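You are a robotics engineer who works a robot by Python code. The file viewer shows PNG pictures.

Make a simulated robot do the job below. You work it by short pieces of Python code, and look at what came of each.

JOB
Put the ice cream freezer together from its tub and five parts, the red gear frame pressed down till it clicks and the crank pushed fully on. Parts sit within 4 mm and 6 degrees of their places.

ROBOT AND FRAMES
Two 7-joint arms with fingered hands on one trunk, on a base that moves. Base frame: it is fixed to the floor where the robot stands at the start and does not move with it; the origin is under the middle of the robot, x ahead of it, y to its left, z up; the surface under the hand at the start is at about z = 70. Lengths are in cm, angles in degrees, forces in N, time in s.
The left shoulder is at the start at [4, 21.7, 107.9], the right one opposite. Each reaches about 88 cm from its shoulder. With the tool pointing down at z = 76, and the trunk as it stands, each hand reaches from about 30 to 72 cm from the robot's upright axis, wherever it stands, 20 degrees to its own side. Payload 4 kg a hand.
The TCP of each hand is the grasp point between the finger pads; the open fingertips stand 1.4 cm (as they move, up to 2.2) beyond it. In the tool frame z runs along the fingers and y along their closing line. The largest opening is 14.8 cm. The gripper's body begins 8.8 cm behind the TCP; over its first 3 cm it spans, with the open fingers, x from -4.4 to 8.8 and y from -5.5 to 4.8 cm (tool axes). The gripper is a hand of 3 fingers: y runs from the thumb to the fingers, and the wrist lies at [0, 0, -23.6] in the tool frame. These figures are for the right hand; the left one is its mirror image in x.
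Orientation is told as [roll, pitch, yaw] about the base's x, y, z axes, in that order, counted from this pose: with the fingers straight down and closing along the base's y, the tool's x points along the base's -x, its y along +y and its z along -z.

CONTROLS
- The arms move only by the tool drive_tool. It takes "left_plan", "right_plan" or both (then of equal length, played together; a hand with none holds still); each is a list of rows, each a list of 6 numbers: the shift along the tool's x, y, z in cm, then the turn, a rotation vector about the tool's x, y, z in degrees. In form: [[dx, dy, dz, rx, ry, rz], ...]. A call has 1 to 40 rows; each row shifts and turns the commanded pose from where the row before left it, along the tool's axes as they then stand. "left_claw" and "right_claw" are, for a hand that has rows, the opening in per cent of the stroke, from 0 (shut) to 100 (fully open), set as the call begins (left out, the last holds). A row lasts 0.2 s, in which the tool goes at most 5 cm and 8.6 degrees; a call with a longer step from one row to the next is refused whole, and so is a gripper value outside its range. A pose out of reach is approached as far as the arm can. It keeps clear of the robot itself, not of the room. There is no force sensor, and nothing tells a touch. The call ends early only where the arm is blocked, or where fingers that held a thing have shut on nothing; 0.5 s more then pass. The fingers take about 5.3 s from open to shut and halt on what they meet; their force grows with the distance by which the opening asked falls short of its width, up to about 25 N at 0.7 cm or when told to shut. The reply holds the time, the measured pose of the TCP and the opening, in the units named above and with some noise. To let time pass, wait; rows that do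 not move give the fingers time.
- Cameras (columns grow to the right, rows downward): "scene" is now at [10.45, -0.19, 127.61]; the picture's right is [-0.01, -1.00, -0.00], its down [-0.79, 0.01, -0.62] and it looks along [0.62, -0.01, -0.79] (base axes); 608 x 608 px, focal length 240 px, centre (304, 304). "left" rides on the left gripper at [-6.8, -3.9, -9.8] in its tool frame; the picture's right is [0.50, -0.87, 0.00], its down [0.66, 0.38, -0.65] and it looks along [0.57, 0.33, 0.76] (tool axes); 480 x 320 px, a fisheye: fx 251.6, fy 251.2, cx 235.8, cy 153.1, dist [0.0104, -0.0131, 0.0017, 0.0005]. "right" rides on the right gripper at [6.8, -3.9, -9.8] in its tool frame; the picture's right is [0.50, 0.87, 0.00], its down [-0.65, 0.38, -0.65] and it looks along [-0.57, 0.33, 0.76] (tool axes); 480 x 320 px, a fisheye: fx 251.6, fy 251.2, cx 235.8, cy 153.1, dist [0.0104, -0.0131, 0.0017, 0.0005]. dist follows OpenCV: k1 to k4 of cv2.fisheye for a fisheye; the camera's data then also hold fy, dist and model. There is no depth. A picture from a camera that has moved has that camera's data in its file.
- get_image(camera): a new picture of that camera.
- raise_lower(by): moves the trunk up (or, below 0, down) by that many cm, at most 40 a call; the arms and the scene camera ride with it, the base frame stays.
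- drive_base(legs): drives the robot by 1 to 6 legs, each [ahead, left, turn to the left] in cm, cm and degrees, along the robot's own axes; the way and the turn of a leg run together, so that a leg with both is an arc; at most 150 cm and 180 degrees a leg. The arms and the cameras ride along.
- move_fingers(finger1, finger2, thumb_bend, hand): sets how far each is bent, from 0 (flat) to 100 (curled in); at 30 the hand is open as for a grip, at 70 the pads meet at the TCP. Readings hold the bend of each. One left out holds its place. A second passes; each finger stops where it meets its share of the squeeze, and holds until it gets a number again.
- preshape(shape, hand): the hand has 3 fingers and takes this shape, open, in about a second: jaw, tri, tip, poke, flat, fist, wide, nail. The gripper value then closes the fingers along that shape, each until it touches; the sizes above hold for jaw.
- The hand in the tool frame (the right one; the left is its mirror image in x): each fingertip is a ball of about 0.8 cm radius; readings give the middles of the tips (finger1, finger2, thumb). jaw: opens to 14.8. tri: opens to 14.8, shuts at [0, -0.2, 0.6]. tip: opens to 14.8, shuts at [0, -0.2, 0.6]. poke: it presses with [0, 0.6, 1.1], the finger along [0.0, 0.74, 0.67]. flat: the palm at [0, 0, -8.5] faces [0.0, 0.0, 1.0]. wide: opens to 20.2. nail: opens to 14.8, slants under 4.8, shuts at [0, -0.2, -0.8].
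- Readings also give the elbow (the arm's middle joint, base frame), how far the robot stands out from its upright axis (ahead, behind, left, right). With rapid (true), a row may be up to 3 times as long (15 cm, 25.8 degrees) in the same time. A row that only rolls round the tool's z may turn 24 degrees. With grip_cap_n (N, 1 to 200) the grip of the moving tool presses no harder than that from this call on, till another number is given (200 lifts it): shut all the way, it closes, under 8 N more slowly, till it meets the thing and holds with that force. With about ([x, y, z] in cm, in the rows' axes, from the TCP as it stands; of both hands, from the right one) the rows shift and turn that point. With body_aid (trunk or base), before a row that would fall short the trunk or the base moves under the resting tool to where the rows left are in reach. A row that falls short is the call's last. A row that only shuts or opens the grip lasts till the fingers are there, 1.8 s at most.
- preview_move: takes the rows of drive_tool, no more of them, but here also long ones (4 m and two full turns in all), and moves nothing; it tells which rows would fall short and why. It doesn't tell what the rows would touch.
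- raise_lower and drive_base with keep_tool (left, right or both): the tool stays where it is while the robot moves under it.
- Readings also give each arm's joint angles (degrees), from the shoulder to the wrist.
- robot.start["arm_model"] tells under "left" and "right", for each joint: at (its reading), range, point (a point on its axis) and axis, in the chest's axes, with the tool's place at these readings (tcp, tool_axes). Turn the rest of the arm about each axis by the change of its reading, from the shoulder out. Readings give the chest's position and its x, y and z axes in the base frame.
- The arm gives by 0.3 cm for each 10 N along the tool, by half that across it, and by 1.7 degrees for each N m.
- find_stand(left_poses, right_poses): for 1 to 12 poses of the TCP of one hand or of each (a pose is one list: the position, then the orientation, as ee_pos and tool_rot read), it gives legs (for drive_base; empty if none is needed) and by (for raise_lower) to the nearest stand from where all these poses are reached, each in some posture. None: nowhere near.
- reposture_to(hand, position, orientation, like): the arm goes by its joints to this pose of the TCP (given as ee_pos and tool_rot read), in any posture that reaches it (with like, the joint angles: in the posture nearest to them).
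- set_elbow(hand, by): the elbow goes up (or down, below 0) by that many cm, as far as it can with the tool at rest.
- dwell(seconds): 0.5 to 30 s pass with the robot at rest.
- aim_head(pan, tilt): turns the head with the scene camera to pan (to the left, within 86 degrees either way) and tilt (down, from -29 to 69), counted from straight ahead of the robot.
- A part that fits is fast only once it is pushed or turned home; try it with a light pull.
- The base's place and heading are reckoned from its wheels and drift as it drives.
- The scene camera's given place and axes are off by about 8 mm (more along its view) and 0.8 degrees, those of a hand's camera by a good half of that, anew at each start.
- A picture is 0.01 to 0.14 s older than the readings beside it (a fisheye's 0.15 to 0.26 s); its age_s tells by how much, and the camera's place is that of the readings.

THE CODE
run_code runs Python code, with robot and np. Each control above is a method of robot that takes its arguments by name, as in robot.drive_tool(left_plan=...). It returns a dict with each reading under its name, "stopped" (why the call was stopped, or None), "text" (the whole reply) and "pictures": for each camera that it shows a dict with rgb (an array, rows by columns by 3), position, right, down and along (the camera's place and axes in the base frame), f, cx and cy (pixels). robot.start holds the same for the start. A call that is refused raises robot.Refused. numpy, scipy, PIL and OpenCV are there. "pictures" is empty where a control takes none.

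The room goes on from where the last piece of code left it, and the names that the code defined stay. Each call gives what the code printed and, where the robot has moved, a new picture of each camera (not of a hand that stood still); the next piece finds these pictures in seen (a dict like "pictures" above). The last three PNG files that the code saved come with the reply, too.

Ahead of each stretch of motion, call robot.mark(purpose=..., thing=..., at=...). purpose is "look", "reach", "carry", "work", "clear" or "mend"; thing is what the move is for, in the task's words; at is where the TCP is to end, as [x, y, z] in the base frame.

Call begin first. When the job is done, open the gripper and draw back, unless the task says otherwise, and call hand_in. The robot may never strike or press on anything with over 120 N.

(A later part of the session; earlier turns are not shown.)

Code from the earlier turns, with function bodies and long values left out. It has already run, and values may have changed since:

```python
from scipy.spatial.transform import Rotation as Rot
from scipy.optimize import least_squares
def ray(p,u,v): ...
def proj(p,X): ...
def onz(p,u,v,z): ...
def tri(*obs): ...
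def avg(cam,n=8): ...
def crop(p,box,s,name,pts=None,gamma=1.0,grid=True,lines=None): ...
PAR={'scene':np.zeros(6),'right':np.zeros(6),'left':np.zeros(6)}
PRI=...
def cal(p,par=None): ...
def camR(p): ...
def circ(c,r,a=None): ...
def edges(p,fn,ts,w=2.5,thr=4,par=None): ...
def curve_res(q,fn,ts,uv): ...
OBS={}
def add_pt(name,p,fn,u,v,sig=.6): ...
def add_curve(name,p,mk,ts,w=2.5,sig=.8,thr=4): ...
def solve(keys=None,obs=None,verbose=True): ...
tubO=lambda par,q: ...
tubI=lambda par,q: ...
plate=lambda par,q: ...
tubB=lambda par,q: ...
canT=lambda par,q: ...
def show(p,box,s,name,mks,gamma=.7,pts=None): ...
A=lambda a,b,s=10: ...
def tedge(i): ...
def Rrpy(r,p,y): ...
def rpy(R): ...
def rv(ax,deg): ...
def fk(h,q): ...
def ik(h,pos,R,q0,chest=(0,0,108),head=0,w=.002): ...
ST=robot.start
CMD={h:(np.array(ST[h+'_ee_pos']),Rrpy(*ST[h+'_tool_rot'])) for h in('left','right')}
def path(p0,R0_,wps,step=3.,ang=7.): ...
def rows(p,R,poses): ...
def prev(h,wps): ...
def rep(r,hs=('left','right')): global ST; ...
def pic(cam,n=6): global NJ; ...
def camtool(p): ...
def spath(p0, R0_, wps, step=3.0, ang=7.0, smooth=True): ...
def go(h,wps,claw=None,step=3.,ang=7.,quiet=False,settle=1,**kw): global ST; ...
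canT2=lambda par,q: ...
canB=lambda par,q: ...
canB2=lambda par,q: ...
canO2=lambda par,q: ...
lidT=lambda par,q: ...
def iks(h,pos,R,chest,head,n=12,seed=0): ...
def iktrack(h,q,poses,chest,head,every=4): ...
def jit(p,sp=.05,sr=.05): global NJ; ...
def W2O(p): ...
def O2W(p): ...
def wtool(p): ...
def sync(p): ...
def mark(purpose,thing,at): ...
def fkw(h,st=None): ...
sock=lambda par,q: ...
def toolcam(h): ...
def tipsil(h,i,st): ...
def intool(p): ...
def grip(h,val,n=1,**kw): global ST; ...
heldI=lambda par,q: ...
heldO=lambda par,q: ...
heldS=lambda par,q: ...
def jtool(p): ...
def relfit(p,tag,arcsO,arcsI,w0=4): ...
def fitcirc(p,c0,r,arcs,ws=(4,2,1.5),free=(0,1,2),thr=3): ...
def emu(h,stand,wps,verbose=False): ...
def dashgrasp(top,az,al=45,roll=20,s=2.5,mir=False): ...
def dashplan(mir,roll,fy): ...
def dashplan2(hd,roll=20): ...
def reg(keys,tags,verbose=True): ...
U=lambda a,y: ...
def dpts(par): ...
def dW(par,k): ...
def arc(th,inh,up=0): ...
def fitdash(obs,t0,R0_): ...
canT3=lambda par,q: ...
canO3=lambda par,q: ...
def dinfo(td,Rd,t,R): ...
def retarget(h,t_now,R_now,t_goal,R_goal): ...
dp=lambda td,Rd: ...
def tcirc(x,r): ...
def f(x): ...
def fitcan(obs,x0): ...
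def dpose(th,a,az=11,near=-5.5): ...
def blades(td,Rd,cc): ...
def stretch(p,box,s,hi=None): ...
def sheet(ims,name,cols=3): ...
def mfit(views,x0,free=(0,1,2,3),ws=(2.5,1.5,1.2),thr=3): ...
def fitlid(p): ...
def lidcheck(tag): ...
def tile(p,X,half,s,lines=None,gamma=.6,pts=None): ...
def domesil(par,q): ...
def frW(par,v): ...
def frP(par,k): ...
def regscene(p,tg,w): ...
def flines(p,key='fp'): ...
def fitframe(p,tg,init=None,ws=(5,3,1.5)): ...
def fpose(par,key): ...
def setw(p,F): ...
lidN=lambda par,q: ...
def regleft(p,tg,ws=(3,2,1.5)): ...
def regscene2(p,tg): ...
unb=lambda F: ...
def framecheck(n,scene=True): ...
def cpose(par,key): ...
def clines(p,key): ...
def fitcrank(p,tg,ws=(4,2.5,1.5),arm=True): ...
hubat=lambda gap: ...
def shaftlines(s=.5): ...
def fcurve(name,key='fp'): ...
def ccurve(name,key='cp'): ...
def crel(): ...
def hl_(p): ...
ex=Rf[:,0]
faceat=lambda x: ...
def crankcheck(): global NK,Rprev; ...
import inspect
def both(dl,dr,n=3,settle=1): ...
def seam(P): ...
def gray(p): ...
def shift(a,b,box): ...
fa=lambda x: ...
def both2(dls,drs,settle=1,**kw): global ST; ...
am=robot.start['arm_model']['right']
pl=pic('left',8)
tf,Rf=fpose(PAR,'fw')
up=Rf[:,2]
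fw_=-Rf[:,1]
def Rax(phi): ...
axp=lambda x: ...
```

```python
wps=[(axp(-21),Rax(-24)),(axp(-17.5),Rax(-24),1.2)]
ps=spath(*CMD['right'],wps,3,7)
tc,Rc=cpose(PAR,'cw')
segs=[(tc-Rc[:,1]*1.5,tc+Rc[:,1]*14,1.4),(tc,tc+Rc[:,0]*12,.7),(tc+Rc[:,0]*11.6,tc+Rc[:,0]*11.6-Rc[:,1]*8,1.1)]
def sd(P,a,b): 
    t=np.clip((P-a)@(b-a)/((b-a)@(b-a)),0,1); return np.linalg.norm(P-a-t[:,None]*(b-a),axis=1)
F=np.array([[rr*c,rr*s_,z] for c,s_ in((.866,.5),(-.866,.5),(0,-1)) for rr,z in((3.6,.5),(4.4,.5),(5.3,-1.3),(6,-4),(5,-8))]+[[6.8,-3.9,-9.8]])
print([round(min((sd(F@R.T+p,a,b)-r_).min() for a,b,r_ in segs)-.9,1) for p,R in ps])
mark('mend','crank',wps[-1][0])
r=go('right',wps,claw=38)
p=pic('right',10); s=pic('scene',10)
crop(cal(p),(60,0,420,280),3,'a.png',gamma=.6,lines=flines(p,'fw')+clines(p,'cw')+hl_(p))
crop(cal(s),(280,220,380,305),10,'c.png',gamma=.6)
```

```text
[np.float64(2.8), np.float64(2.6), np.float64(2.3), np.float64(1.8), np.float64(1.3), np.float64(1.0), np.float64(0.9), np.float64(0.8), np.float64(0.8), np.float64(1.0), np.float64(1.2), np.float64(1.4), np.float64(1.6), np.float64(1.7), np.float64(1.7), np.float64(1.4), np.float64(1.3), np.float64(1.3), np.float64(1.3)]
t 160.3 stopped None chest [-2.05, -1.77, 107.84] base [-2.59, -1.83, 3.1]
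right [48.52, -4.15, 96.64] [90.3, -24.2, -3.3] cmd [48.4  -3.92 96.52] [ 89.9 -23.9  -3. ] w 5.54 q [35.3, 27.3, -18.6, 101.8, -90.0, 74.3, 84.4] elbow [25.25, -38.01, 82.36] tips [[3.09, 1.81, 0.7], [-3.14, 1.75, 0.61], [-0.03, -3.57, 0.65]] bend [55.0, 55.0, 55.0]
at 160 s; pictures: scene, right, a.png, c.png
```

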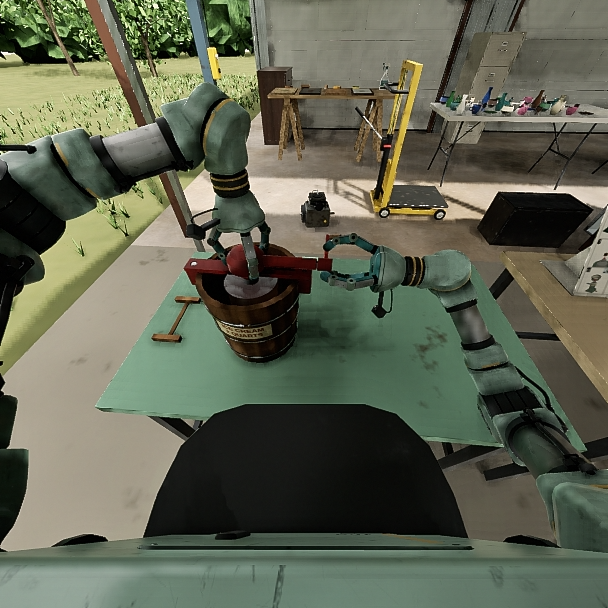

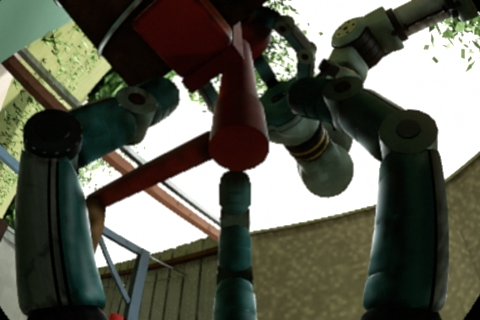

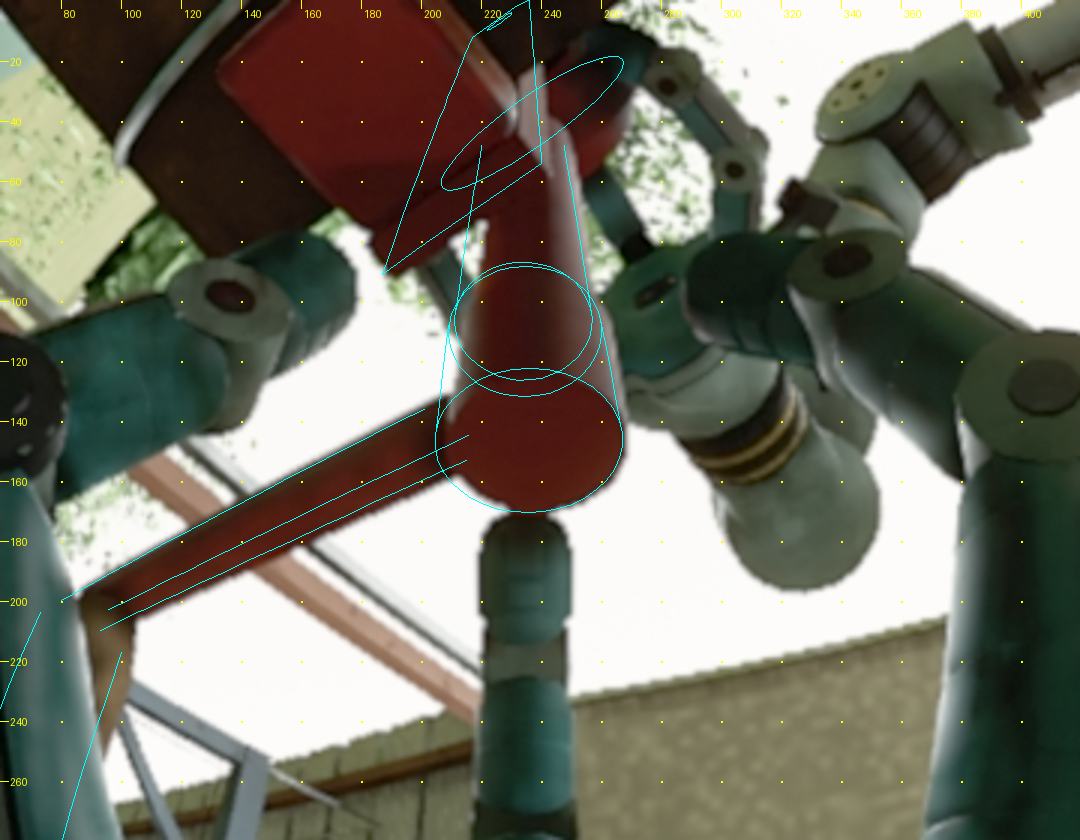

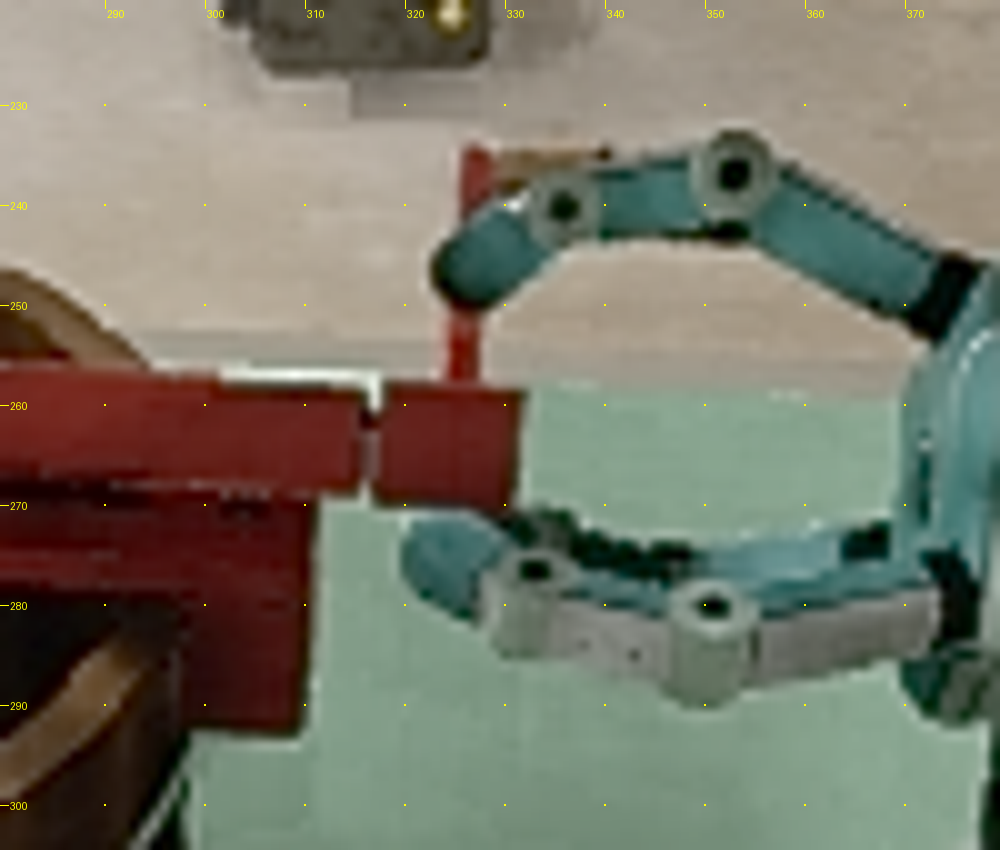

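```python
jit(p,.3,.15)
CR3=dict(back=A(0,345,15),sM=A(-1.3,1.3,.26),sP=A(-1.3,1.3,.26),aTL=A(2.5,10,.5),aBR=A(2.5,10,.5),aTR=A(2.5,10,.5))
q=cal(p)
for k in CR3:
    uv=proj(q,ccurve(k,'cw')(PAR,q)(CR3[k])); print(k,[(float(a),tuple(b)) for a,b in zip(CR3[k][::3].round(1),np.asarray(uv)[::3].round().astype(int).tolist())])
print(jtool(p)[0], rpy(jtool(p)[1]))
qt=cal(intool(p)); tips=np.array(ST['right_fingertips']); print(np.round(proj(qt,tips),1), np.round(proj(qt,np.array([[0,0,z] for z in(-.7,.6,2.3)])),1))
```

```text
back [(0.0, (210, 160)), (45.0, (228, 170)), (90.0, (250, 168)), (135.0, (265, 154)), (180.0, (264, 136)), (225.0, (245, 123)), (270.0, (219, 126)), (315.0, (205, 142))]
sM [(-1.3, (205, 142)), (-0.5, (206, 131)), (0.3, (207, 121)), (1.0, (209, 113))]
sP [(-1.3, (266, 140)), (-0.5, (264, 129)), (0.3, (262, 119)), (1.0, (261, 111))]
aTL [(2.5, (200, 152)), (4.0, (178, 163)), (5.5, (158, 172)), (7.0, (140, 181)), (8.5, (125, 188)), (10.0, (111, 195))]
aBR [(2.5, (184, 144)), (4.0, (161, 156)), (5.5, (141, 167)), (7.0, (123, 176)), (8.5, (108, 184)), (10.0, (95, 191))]
aTR [(2.5, (199, 160)), (4.0, (176, 171)), (5.5, (156, 180)), (7.0, (138, 188)), (8.5, (122, 196)), (10.0, (109, 202))]
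[48.47196339 -3.9681661  96.63387784] [ 90.24666211 -24.20854337  -3.16057003]
[[305.   99.6]
 [233.2 184.7]
 [163.1 100.4]] [[234.1 150.8]
 [234.1 132.8]
 [234.2 113.6]]
at 160 s; pictures: none, as the robot has not moved
```

```python
CR3=dict(back=np.r_[A(10,160,10)],sM=A(.5,1.3,.2),sP=A(-1.3,-.7,.2),aBL=A(2.5,10,.5),aTR=A(2.5,10,.5))
for w in (5,3,2):
    for k,ts in CR3.items(): add_curve('Gc%s_G1'%k,p,ccurve(k,'cw'),ts,w)
    solve([p['jit']],[n for n in OBS if n.endswith('_G1')],w==2)
print(PAR[p['jit']].round(2)); t,R=jtool(p); tc,Rc=cpose(PAR,'cw')
print('hub centre in tool',(R.T@(tc-t)).round(2),'axis',(R.T@Rc[:,1]).round(3),'arm',(R.T@Rc[:,0]).round(3))
crop(cal(p),(120,40,340,220),5,'a.png',gamma=.6,lines=clines(p,'cw'))
Pg1=p
```

```text
{}
[-0.19 -0.47 -0.5   0.01  0.17  0.13]
hub centre in tool [-0.26  0.38  1.34] axis [-0.006 -0.018  1.   ] arm [-0.865 -0.501 -0.014]
at 160 s; pictures: a.png
```

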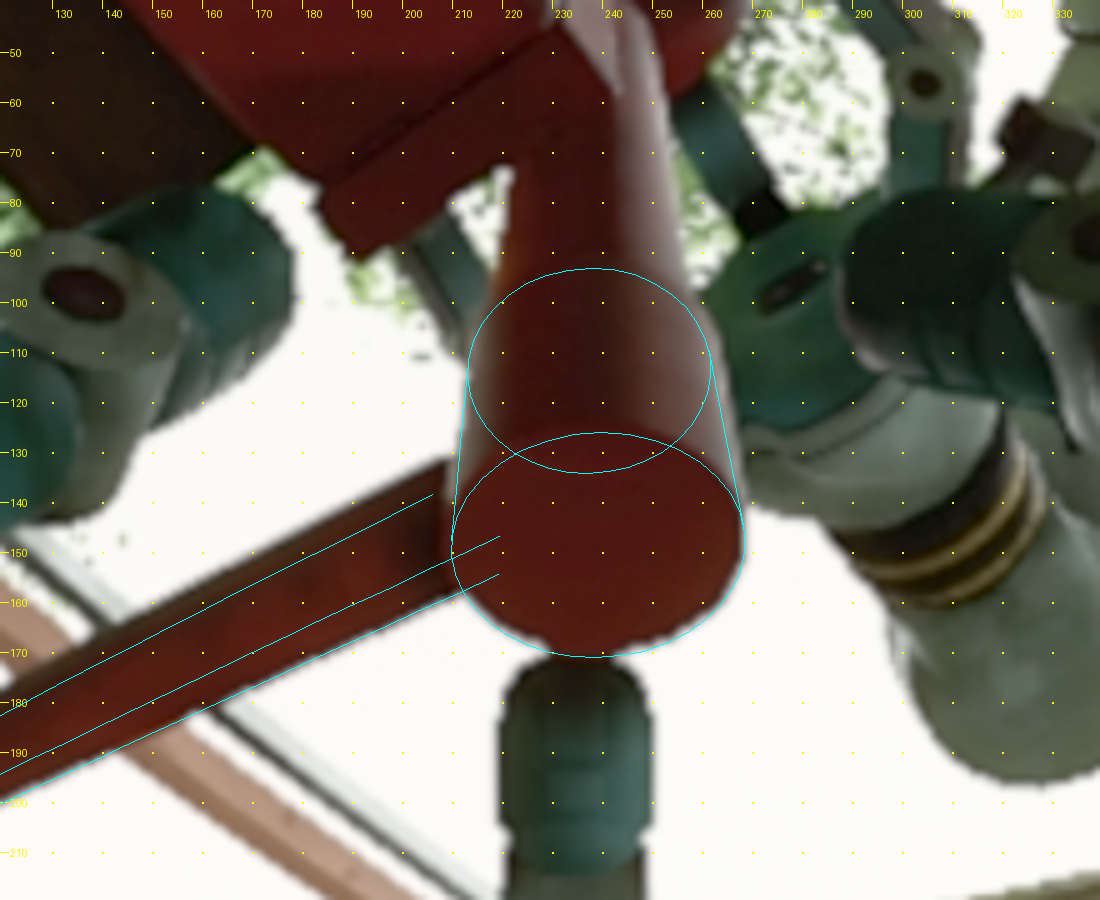

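```python
tgt=CMD['right'][0]+CMD['right'][1]@np.array([.06,.19,0])
mark('mend','crank',tgt)
r=go('right',[(tgt,None)],claw=0,step=.1,settle=7,grip_cap_n=22)
p=pic('right',10); s=pic('scene',10); Pg2=p; Sg2=s
crop(cal(p),(60,0,420,280),3,'a.png',gamma=.6,lines=clines(p,'cw')+hl_(p))
crop(cal(s),(280,220,380,305),10,'c.png',gamma=.6)
```

```text
t 164.2 stopped None chest [-2.05, -1.75, 107.84] base [-2.59, -1.83, 3.1]
right [48.31, -3.89, 96.7] [90.2, -23.9, -3.1] cmd [48.27 -3.91 96.67] [ 89.9 -23.9  -3. ] w 2.11 q [35.4, 27.3, -18.7, 102.3, -90.2, 74.1, 85.2] elbow [24.96, -37.9, 82.74] tips [[1.3, 0.75, 0.54], [-1.66, 1.01, 0.44], [0.02, -1.7, 0.53]] bend [67.0, 64.0, 64.0]
at 164 s; pictures: scene, right, a.png, c.png
```

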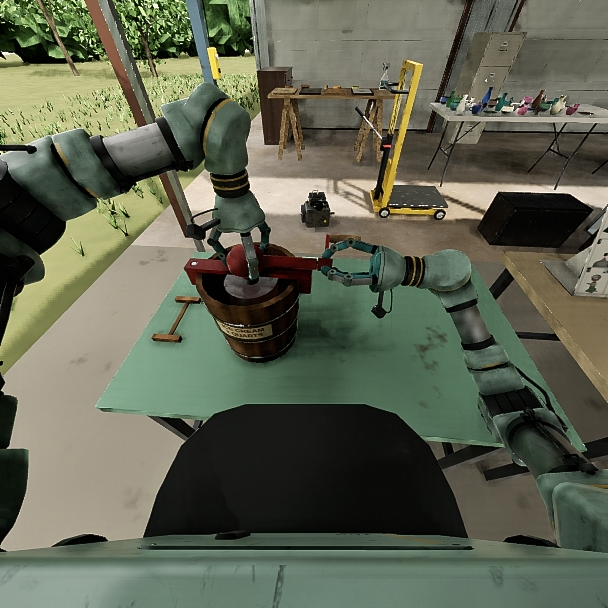

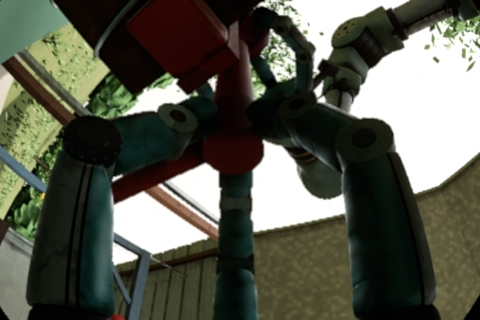

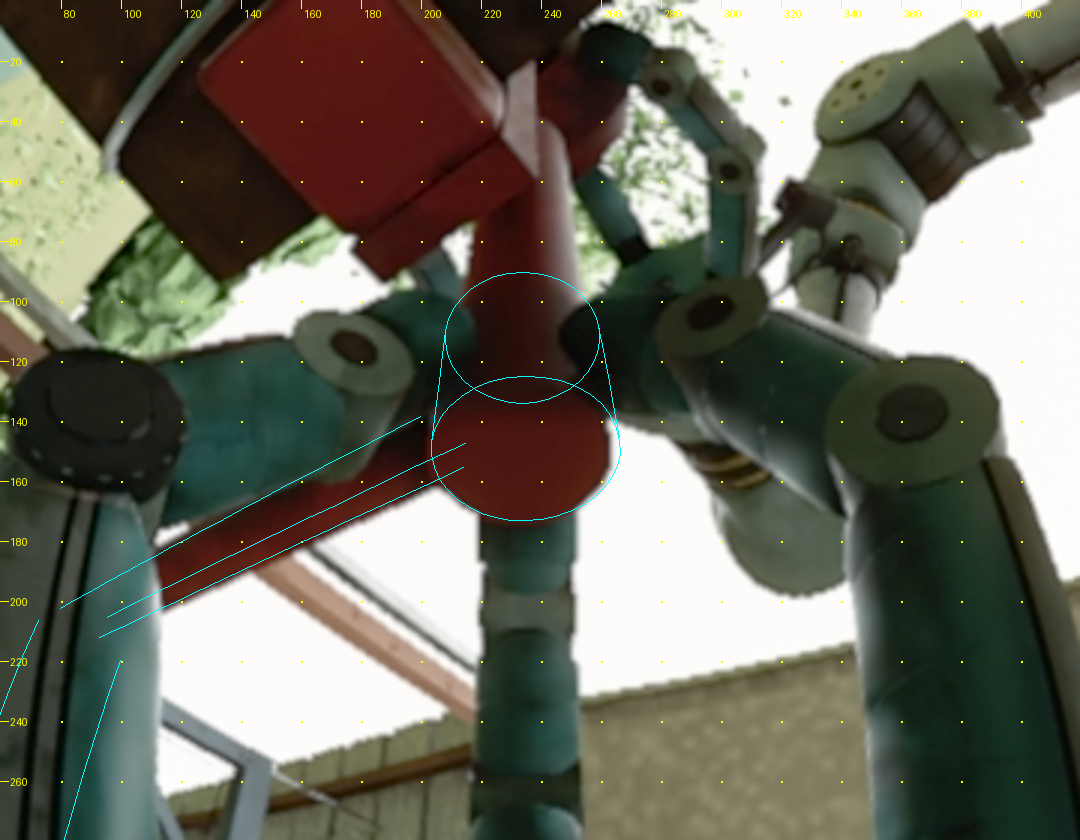

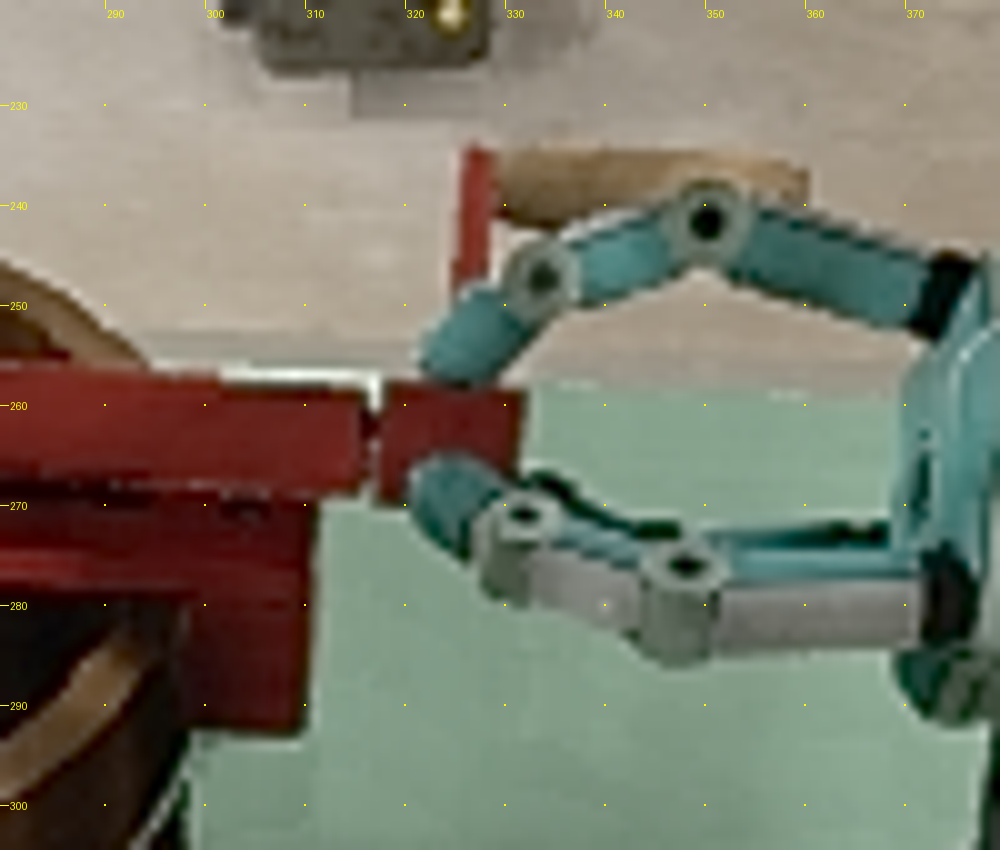

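```python
p0,R0c=CMD['right']; hubT=np.array([-.25,0,0])
R1=rv(ex,84)@R0c
h0=p0+R0c@hubT
w1=(p0-ex*3.6,None,.7); w2=(h0-ex*3.1-R1@hubT,R1)
ps=spath(p0,R0c,[w1,w2],3,8)
print([(round(float((q-p0)@ex),2),round(float(np.degrees(Rot.from_matrix(R0c.T@R).magnitude())),1)) for q,R in ps])
mark('mend','crank',w2[0])
r=go('right',[w1,w2],ang=8)
p=pic('right',10); s=pic('scene',10); Pg3=p; Sg3=s
crop(cal(p),(60,0,420,280),3,'a.png',gamma=.6,lines=flines(p,'fw'))
crop(p,(170,30,300,190),6,'b.png',gamma=.6)
crop(cal(s),(290,230,390,330),9,'c.png',gamma=.6)
```

```text
[(-0.18, 0.0), (-0.68, 0.0), (-1.38, 0.0), (-2.04, 0.0), (-2.74, 0.0), (-3.33, 1.2), (-3.55, 5.9), (-3.52, 13.7), (-3.47, 21.3), (-3.43, 29.3), (-3.38, 37.2), (-3.33, 44.8), (-3.29, 52.7), (-3.24, 60.7), (-3.19, 68.3), (-3.15, 76.2), (-3.11, 81.9), (-3.1, 84.0)]
t 168.6 stopped None chest [-2.04, -1.77, 107.85] base [-2.59, -1.83, 3.1]
right [48.29, -7.04, 97.01] [89.9, 59.8, -3.2] cmd [48.21 -7.01 96.99] [89.8 60.1 -3.2] w 2.15 q [35.2, 31.9, -18.0, 101.8, -85.3, 74.9, 166.4] elbow [24.23, -40.68, 83.31] tips [[1.05, 0.49, 0.38], [-1.49, 0.97, 0.48], [0.0, -1.77, 0.55]] bend [68.0, 65.0, 64.0]
at 169 s; pictures: scene, right, a.png, b.png, c.png
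```

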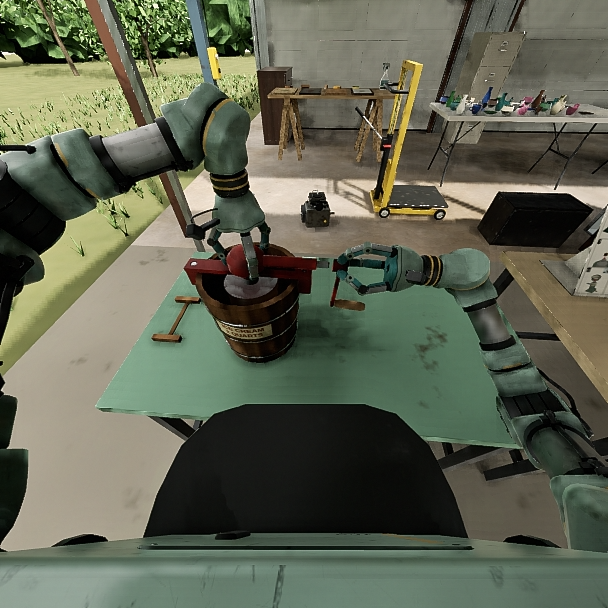

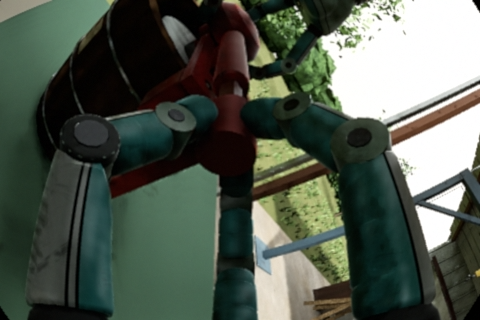

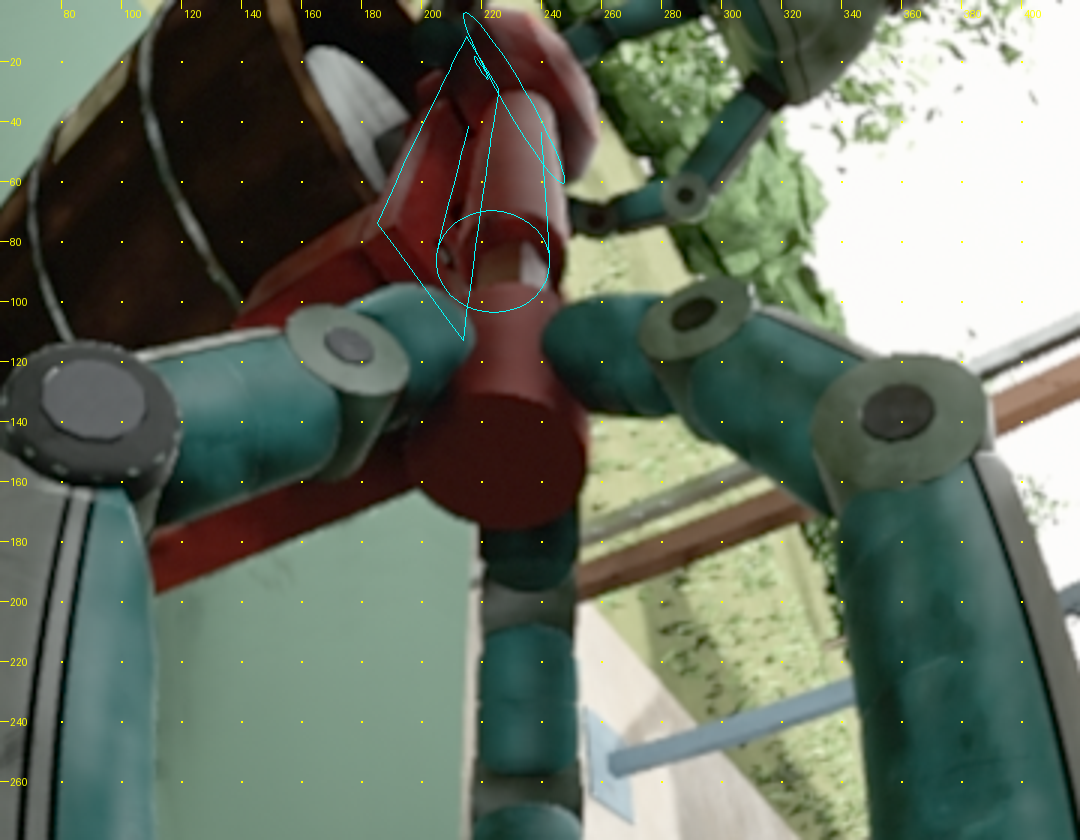

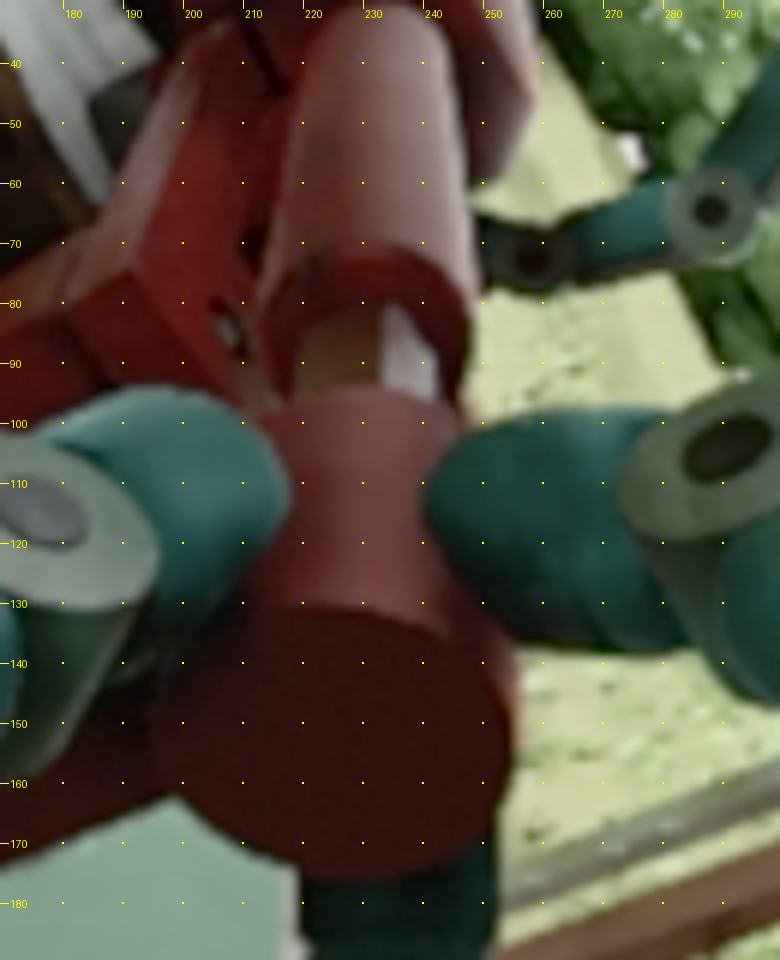

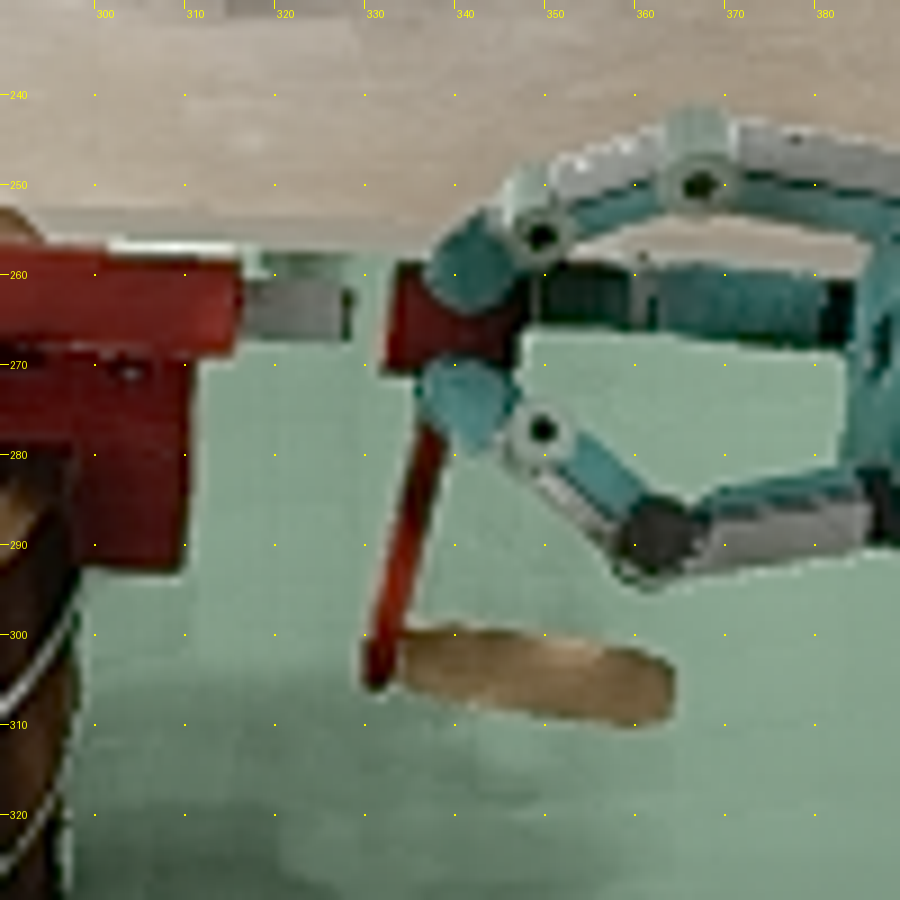

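```python
p=Pg3; s=Sg3; jit(p,.4,.3); jit(s); regscene2(s,'SH0')
PAR[p['jit']][:3]=-.48*cal(p)['right']
tf,Rf=fpose(PAR,'fw')
def setc(t,R,key='cw'):
    az=-3.; PAR[key]=np.r_[t,0,0,az]
    def f(x):
        PAR[key][3:]=x; return Rot.from_matrix(cpose(PAR,key)[1].T@R).as_rotvec()
    PAR[key][3:]=least_squares(f,[0,90,az]).x
Rdown=np.c_[-up,ex,np.cross(-up,ex)]
setc(axp(-19.9),rv(fw_,5)@Rdown); crel()
q=cal(p)
def lab(q,mk,ts): return [(float(a),tuple(b)) for a,b in zip(np.round(ts,1),np.asarray(proj(q,mk(PAR,q)(np.array(ts,float)))).round().astype(int).tolist())]
for k in('back','face'): print(k,lab(q,ccurve(k,'cw'),A(0,330,30)))
for k in('sM','sP'): print(k,lab(q,ccurve(k,'cw'),[-1.4,0,1.4]))
for k in('aTL','aTR','aBR','aBL'): print(k,lab(q,ccurve(k,'cw'),[2,4,6,8,10]))
print('tE',lab(q,fcurve('tE','fw'),A(0,330,30)))
for k in('tL','tR','qTL','qTR','qBL','eL'): print(k,lab(q,fcurve(k,'fw'),[-17,-15,-13,-9,-6]))
q=cal(s)
for k in('back','face'): print(k,lab(q,ccurve(k,'cw'),A(0,330,30)))
for k in('sM','sP'): print(k,lab(q,ccurve(k,'cw'),[-1.4,0,1.4]))
for k in('aTL','aTR','aBR','aBL'): print(k,lab(q,ccurve(k,'cw'),[2,4,6,8,10]))
crop(cal(p),(100,20,300,210),5,'a.png',gamma=.6,lines=flines(p,'fw')+clines(p,'cw')+hl_(p))
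crop(cal(s),(290,240,380,320),11,'c.png',gamma=.6,lines=flines(s,'fw')+clines(s,'cw')+hl_(s))
```

```text
jit [-0.01 -0.01 -0.01 -0.    0.01 -0.01]
face in frame [-18.4   -0.02   0.15] axis [ 0.996 -0.     0.087] arm [ 0.087  0.    -0.996]
back [(0.0, (202, 165)), (30.0, (214, 172)), (60.0, (228, 176)), (90.0, (243, 174)), (120.0, (254, 167)), (150.0, (259, 157)), (180.0, (256, 145)), (210.0, (244, 135)), (240.0, (227, 131)), (270.0, (211, 133)), (300.0, (200, 142)), (330.0, (197, 154))]
face [(0.0, (212, 125)), (30.0, (221, 132)), (60.0, (233, 135)), (90.0, (245, 133)), (120.0, (255, 127)), (150.0, (259, 117)), (180.0, (256, 106)), (210.0, (247, 97)), (240.0, (233, 93)), (270.0, (220, 96)), (300.0, (211, 104)), (330.0, (208, 114))]
sM [(-1.4, (198, 145)), (0.0, (204, 126)), (1.4, (208, 109))]
sP [(-1.4, (259, 154)), (0.0, (259, 133)), (1.4, (259, 116))]
aTL [(2.0, (205, 151)), (4.0, (176, 162)), (6.0, (152, 172)), (8.0, (131, 181)), (10.0, (114, 188))]
aTR [(2.0, (203, 159)), (4.0, (173, 171)), (6.0, (149, 180)), (8.0, (128, 188)), (10.0, (111, 195))]
aBR [(2.0, (188, 143)), (4.0, (159, 156)), (6.0, (135, 167)), (8.0, (114, 176)), (10.0, (98, 184))]
aBL [(2.0, (191, 135)), (4.0, (162, 148)), (6.0, (138, 159)), (8.0, (118, 169)), (10.0, (102, 177))]
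tE [(0.0, (221, 72)), (30.0, (231, 70)), (60.0, (241, 72)), (90.0, (248, 79)), (120.0, (250, 87)), (150.0, (248, 96)), (180.0, (241, 102)), (210.0, (231, 104)), (240.0, (222, 102)), (270.0, (215, 96)), (300.0, (212, 87)), (330.0, (215, 79))]
tL [(-17.0, (210, 100)), (-15.0, (212, 85)), (-13.0, (215, 73)), (-9.0, (218, 55)), (-6.0, (220, 45))]
tR [(-17.0, (252, 101)), (-15.0, (250, 85)), (-13.0, (249, 73)), (-9.0, (246, 56)), (-6.0, (245, 46))]
qTL [(-17.0, (234, 92)), (-15.0, (234, 78)), (-13.0, (234, 66)), (-9.0, (234, 50)), (-6.0, (234, 41))]
qTR [(-17.0, (243, 106)), (-15.0, (242, 91)), (-13.0, (242, 78)), (-9.0, (240, 60)), (-6.0, (240, 49))]
qBL [(-17.0, (218, 100)), (-15.0, (220, 85)), (-13.0, (222, 73)), (-9.0, (224, 55)), (-6.0, (225, 46))]
eL [(-17.0, (185, 95)), (-15.0, (190, 80)), (-13.0, (194, 69)), (-9.0, (201, 51)), (-6.0, (205, 42))]
back [(0.0, (346, 272)), (30.0, (346, 269)), (60.0, (347, 266)), (90.0, (347, 263)), (120.0, (348, 261)), (150.0, (349, 260)), (180.0, (349, 262)), (210.0, (349, 264)), (240.0, (348, 268)), (270.0, (347, 271)), (300.0, (347, 273)), (330.0, (346, 273))]
face [(0.0, (332, 270)), (30.0, (332, 267)), (60.0, (332, 264)), (90.0, (333, 261)), (120.0, (334, 259)), (150.0, (334, 258)), (180.0, (334, 259)), (210.0, (334, 262)), (240.0, (333, 266)), (270.0, (333, 269)), (300.0, (332, 271)), (330.0, (332, 271))]
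sM [(-1.4, (346, 273)), (0.0, (339, 272)), (1.4, (332, 271))]
sP [(-1.4, (348, 260)), (0.0, (341, 259)), (1.4, (334, 258))]
aTL [(2.0, (337, 271)), (4.0, (335, 278)), (6.0, (334, 284)), (8.0, (332, 291)), (10.0, (331, 296))]
aTR [(2.0, (340, 271)), (4.0, (338, 278)), (6.0, (336, 285)), (8.0, (335, 291)), (10.0, (333, 297))]
aBR [(2.0, (340, 275)), (4.0, (338, 282)), (6.0, (336, 289)), (8.0, (335, 295)), (10.0, (333, 301))]
aBL [(2.0, (337, 275)), (4.0, (335, 282)), (6.0, (333, 288)), (8.0, (332, 294)), (10.0, (330, 300))]
at 169 s; pictures: a.png, c.png
```

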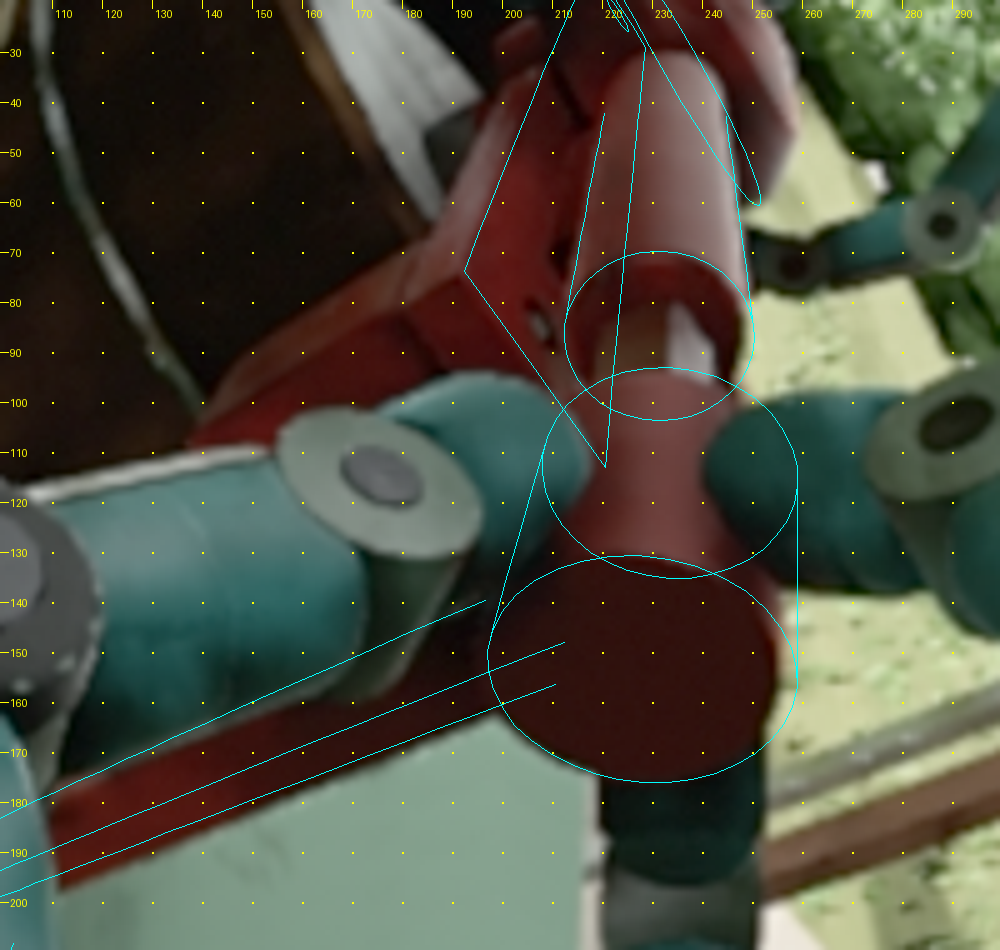

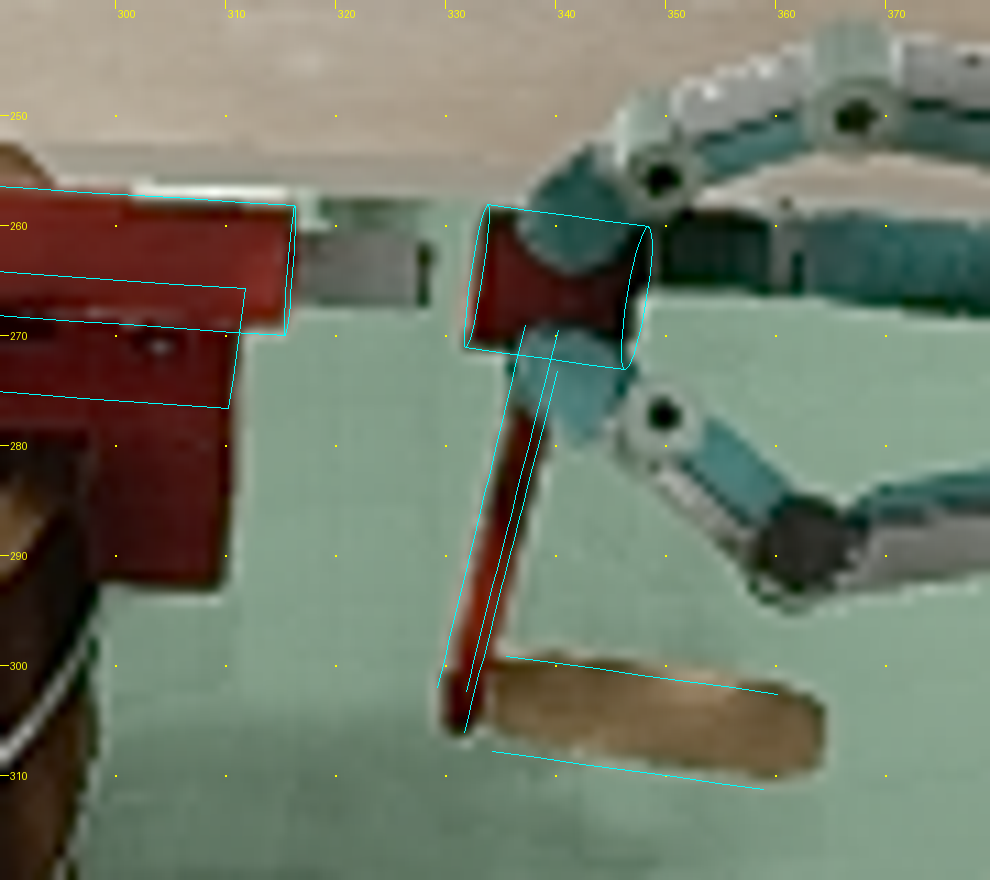

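```python
DR=dict(back=np.r_[A(5,35,10),A(122,150,9),A(208,262,9)],face=A(215,262,8),aTR=A(2.6,9.4,.6),sP=np.array([-1.2,-1.,-.8]))
DS=dict(face=A(20,110,15),sM=np.array([1.,1.15,1.25]),sP=np.array([1.05,1.15,1.25]),aTL=A(4.5,10.5,.6),aBR=A(4,9,.6),hP=A(-6.5,-2,.5),hM=A(-6.5,-2,.5),back=A(232,252,10))
FR=dict(tL=A(-14,-6,1),tR=np.r_[A(-14.6,-14,.3),A(-10.8,-6,.8)],tE=A(-15,75,10),qTL=A(-17,-15.4,.4),qTR=A(-15.4,-15.1,.15),qBL=A(-16.2,-15.3,.3))
FS=dict(tL=A(-14.5,-14.1,.2),tR=A(-14.5,-11,.5),qTR=A(-17,-15.4,.4),qBL=A(-17,-15.4,.4),tE=np.array([-35,-25,100,110.]))
PRI['cg']=(np.array([1.3,1.51,.32,.61]),np.array([.05,.02,.02,.03])); PRI['fg']=(PAR['fg'].copy(),np.array([1e-3]*5+[.06]+[1e-3]*3)); PRI['hg']=(PAR['hg'].copy(),np.array([.05,.1]))
ND=0
def downfit(p,s,geo=False):
    global ND
    ND+=1; tr,ts_='DR%d'%ND,'DS%d'%ND
    for it,w in enumerate((4,2.5,1.5)):
        for q,tg,fo,co in((p,tr,FR,DR),(s,ts_,FS,DS)):
            for k,ts in fo.items(): add_curve('N%s_%s'%(k,tg),q,fcurve(k,'fw'),ts,min(w,2.5) if q is p else 1.5)
            for k,ts in co.items(): add_curve('Nc%s_%s'%(k,tg),q,ccurve(k,'cw'),ts,w if q is p else min(w,2))
        solve(['cw',p['jit'],s['jit']]+(['cg','fg','hg'] if geo else []),[n for n in OBS if n[0]=='N' and n.split('_')[-1] in(tr,ts_)],it==2)
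    print(PAR[p['jit']].round(2),PAR[s['jit']].round(2)); crel()
    pts=lambda tg:np.vstack([OBS[n][2] for n in OBS if n[0]=='N' and n.endswith('_'+tg)])
    crop(cal(p),(100,20,300,210),5,'a.png',gamma=.6,lines=flines(p,'fw')+clines(p,'cw')+hl_(p))
    crop(cal(s),(290,240,380,320),11,'c.png',gamma=.6,lines=flines(s,'fw')+clines(s,'cw')+hl_(s))
downfit(p,s,True)
```

```text
cw [48.25 -6.29 96.47  5.66 88.69 -0.7 ] +- [0.05 0.07 0.05 0.68 0.42 0.76]
cg [1.29 1.51 0.33 0.63] +- [0.03 0.02 0.02 0.03]
fg [13.95  1.79  3.9   2.34  1.95  1.22 14.91 17.4   0.75] +- [0.   0.   0.   0.   0.   0.02 0.   0.   0.  ]
hg [11.58  1.03] +- [0.05 0.04]
{'Ncback_DS1': 0.64}
[-0.18  0.1  -0.37 -0.12 -0.   -0.01] [-0.03  0.01 -0.03  0.01  0.04  0.  ]
face in frame [-18.38  -0.03   0.06] axis [ 0.998 -0.021  0.065] arm [ 0.065 -0.022 -0.998]
at 169 s; pictures: a.png, c.png
```

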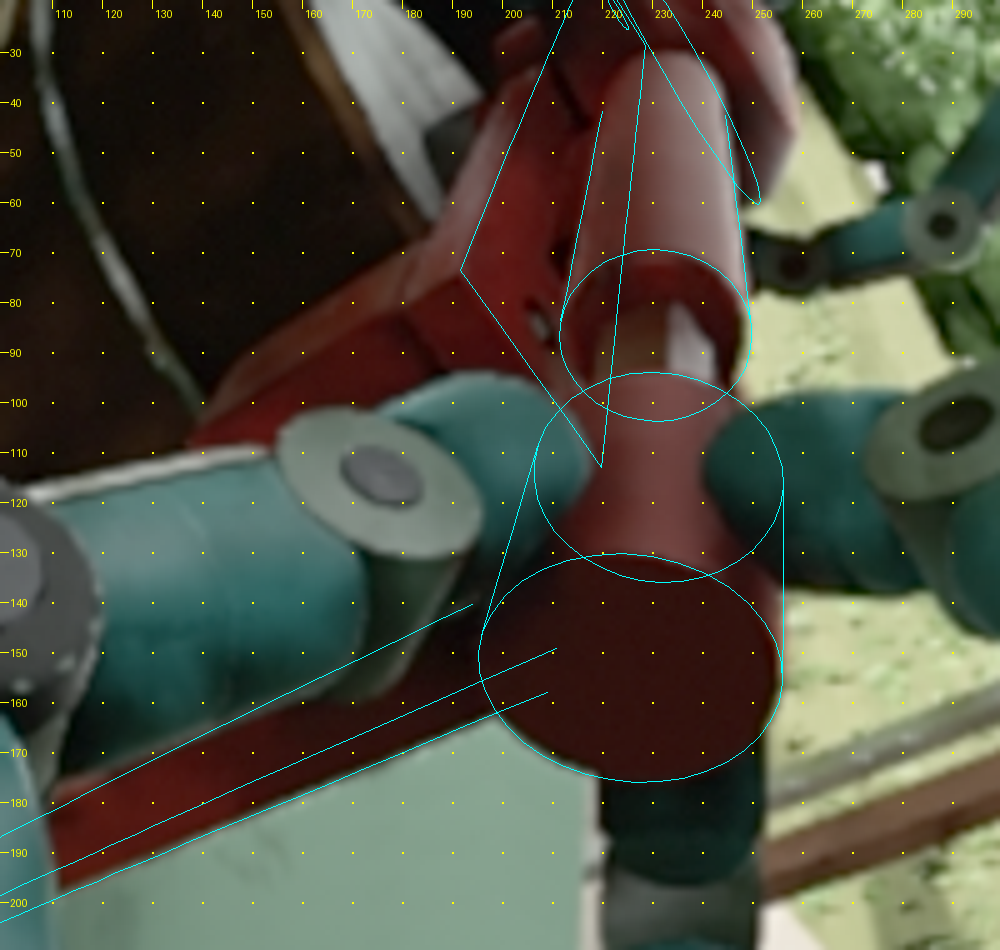

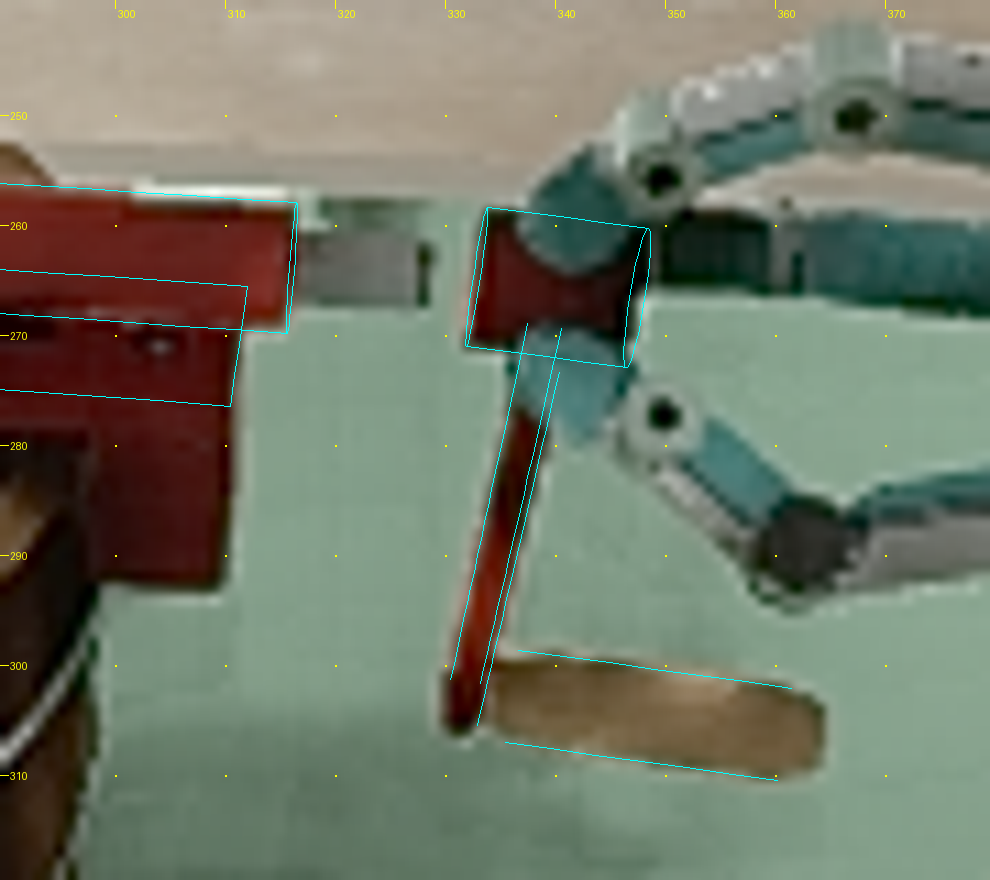

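```python
tc,Rc=cpose(PAR,'cw'); face=tc+Rc[:,1]*PAR['cg'][1]
Rg=rv(fw_,.3)@Rdown
fa=lambda x: tf+Rf@[x,0,PAR['fg'][4]]
w1=retarget('right',face,Rc,fa(-17.95),Rg); w2=retarget('right',face,Rc,fa(-16.9),Rg)
print(w1[0],rpy(w1[1]),w2[0]); prev('right',[w1,w2,(w2[0]+ex*2.6,w2[1])])
mark('mend','crank',w2[0])
r=go('right',[w1,w2],step=.3,ang=1.5)
Dprev=Pg3
def downcheck():
    global Dprev
    p=pic('right',10); s=pic('scene',10); jit(p,.4,.3); jit(s)
    PAR[p['jit']][:]=PAR[Dprev['jit']]; t0,R0_=jtool(Dprev); t,R=jtool(p); tc,Rc=cpose(PAR,'cw')
    setc(t+R@R0_.T@(tc-t0),R@R0_.T@Rc); print('if rigid:',end=' '); crel()
    regscene2(s,'SH%d'%(ND+1)); downfit(p,s); Dprev=p; crop(p,(170,30,300,190),6,'b.png',gamma=.6)
    return p,s
p,s=downcheck()
```

```text
[48.25660264 -6.55881215 97.05811362] [82.74835208 61.15162239 -8.16621201] [48.31303991 -5.51033115 97.05655299]
every row is in reach
right fingertips at the last pose, as now bent (base frame): [[48.5, -2.6, 98.3], [50.2, -2.7, 96.3], [47.0, -2.5, 96.2]]
t 171.2 stopped None chest [-2.06, -1.78, 107.85] base [-2.59, -1.83, 3.1]
right [48.4, -5.59, 97.12] [83.3, 61.0, -7.8] cmd [48.31 -5.51 97.06] [82.7 61.2 -8.2] w 2.2 q [38.5, 31.7, -21.3, 101.5, -87.7, 75.4, 170.1] elbow [26.07, -40.01, 84.82] tips [[1.05, 0.49, 0.38], [-1.6, 0.87, 0.42], [0.0, -1.77, 0.55]] bend [68.0, 65.0, 64.0]
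if rigid: face in frame [-16.96   0.07  -0.09] axis [ 1.    -0.002  0.006] arm [ 0.006  0.001 -1.   ]
jit [-0.01 -0.01 -0.02 -0.01  0.01 -0.01]
cw [48.3  -4.88 96.52  2.5  91.33 -1.36] +- [0.04 0.07 0.04 0.71 0.4  0.63]
{'Ncback_DS2': 0.62}
[-0.11  0.13 -0.28 -0.01 -0.03 -0.03] [-0.03  0.01 -0.03  0.01  0.03  0.01]
face in frame [-16.96   0.03   0.07] axis [1.    0.002 0.029] arm [ 0.029  0.023 -0.999]
at 171 s; pictures: scene, right, a.png, c.png, b.png
```

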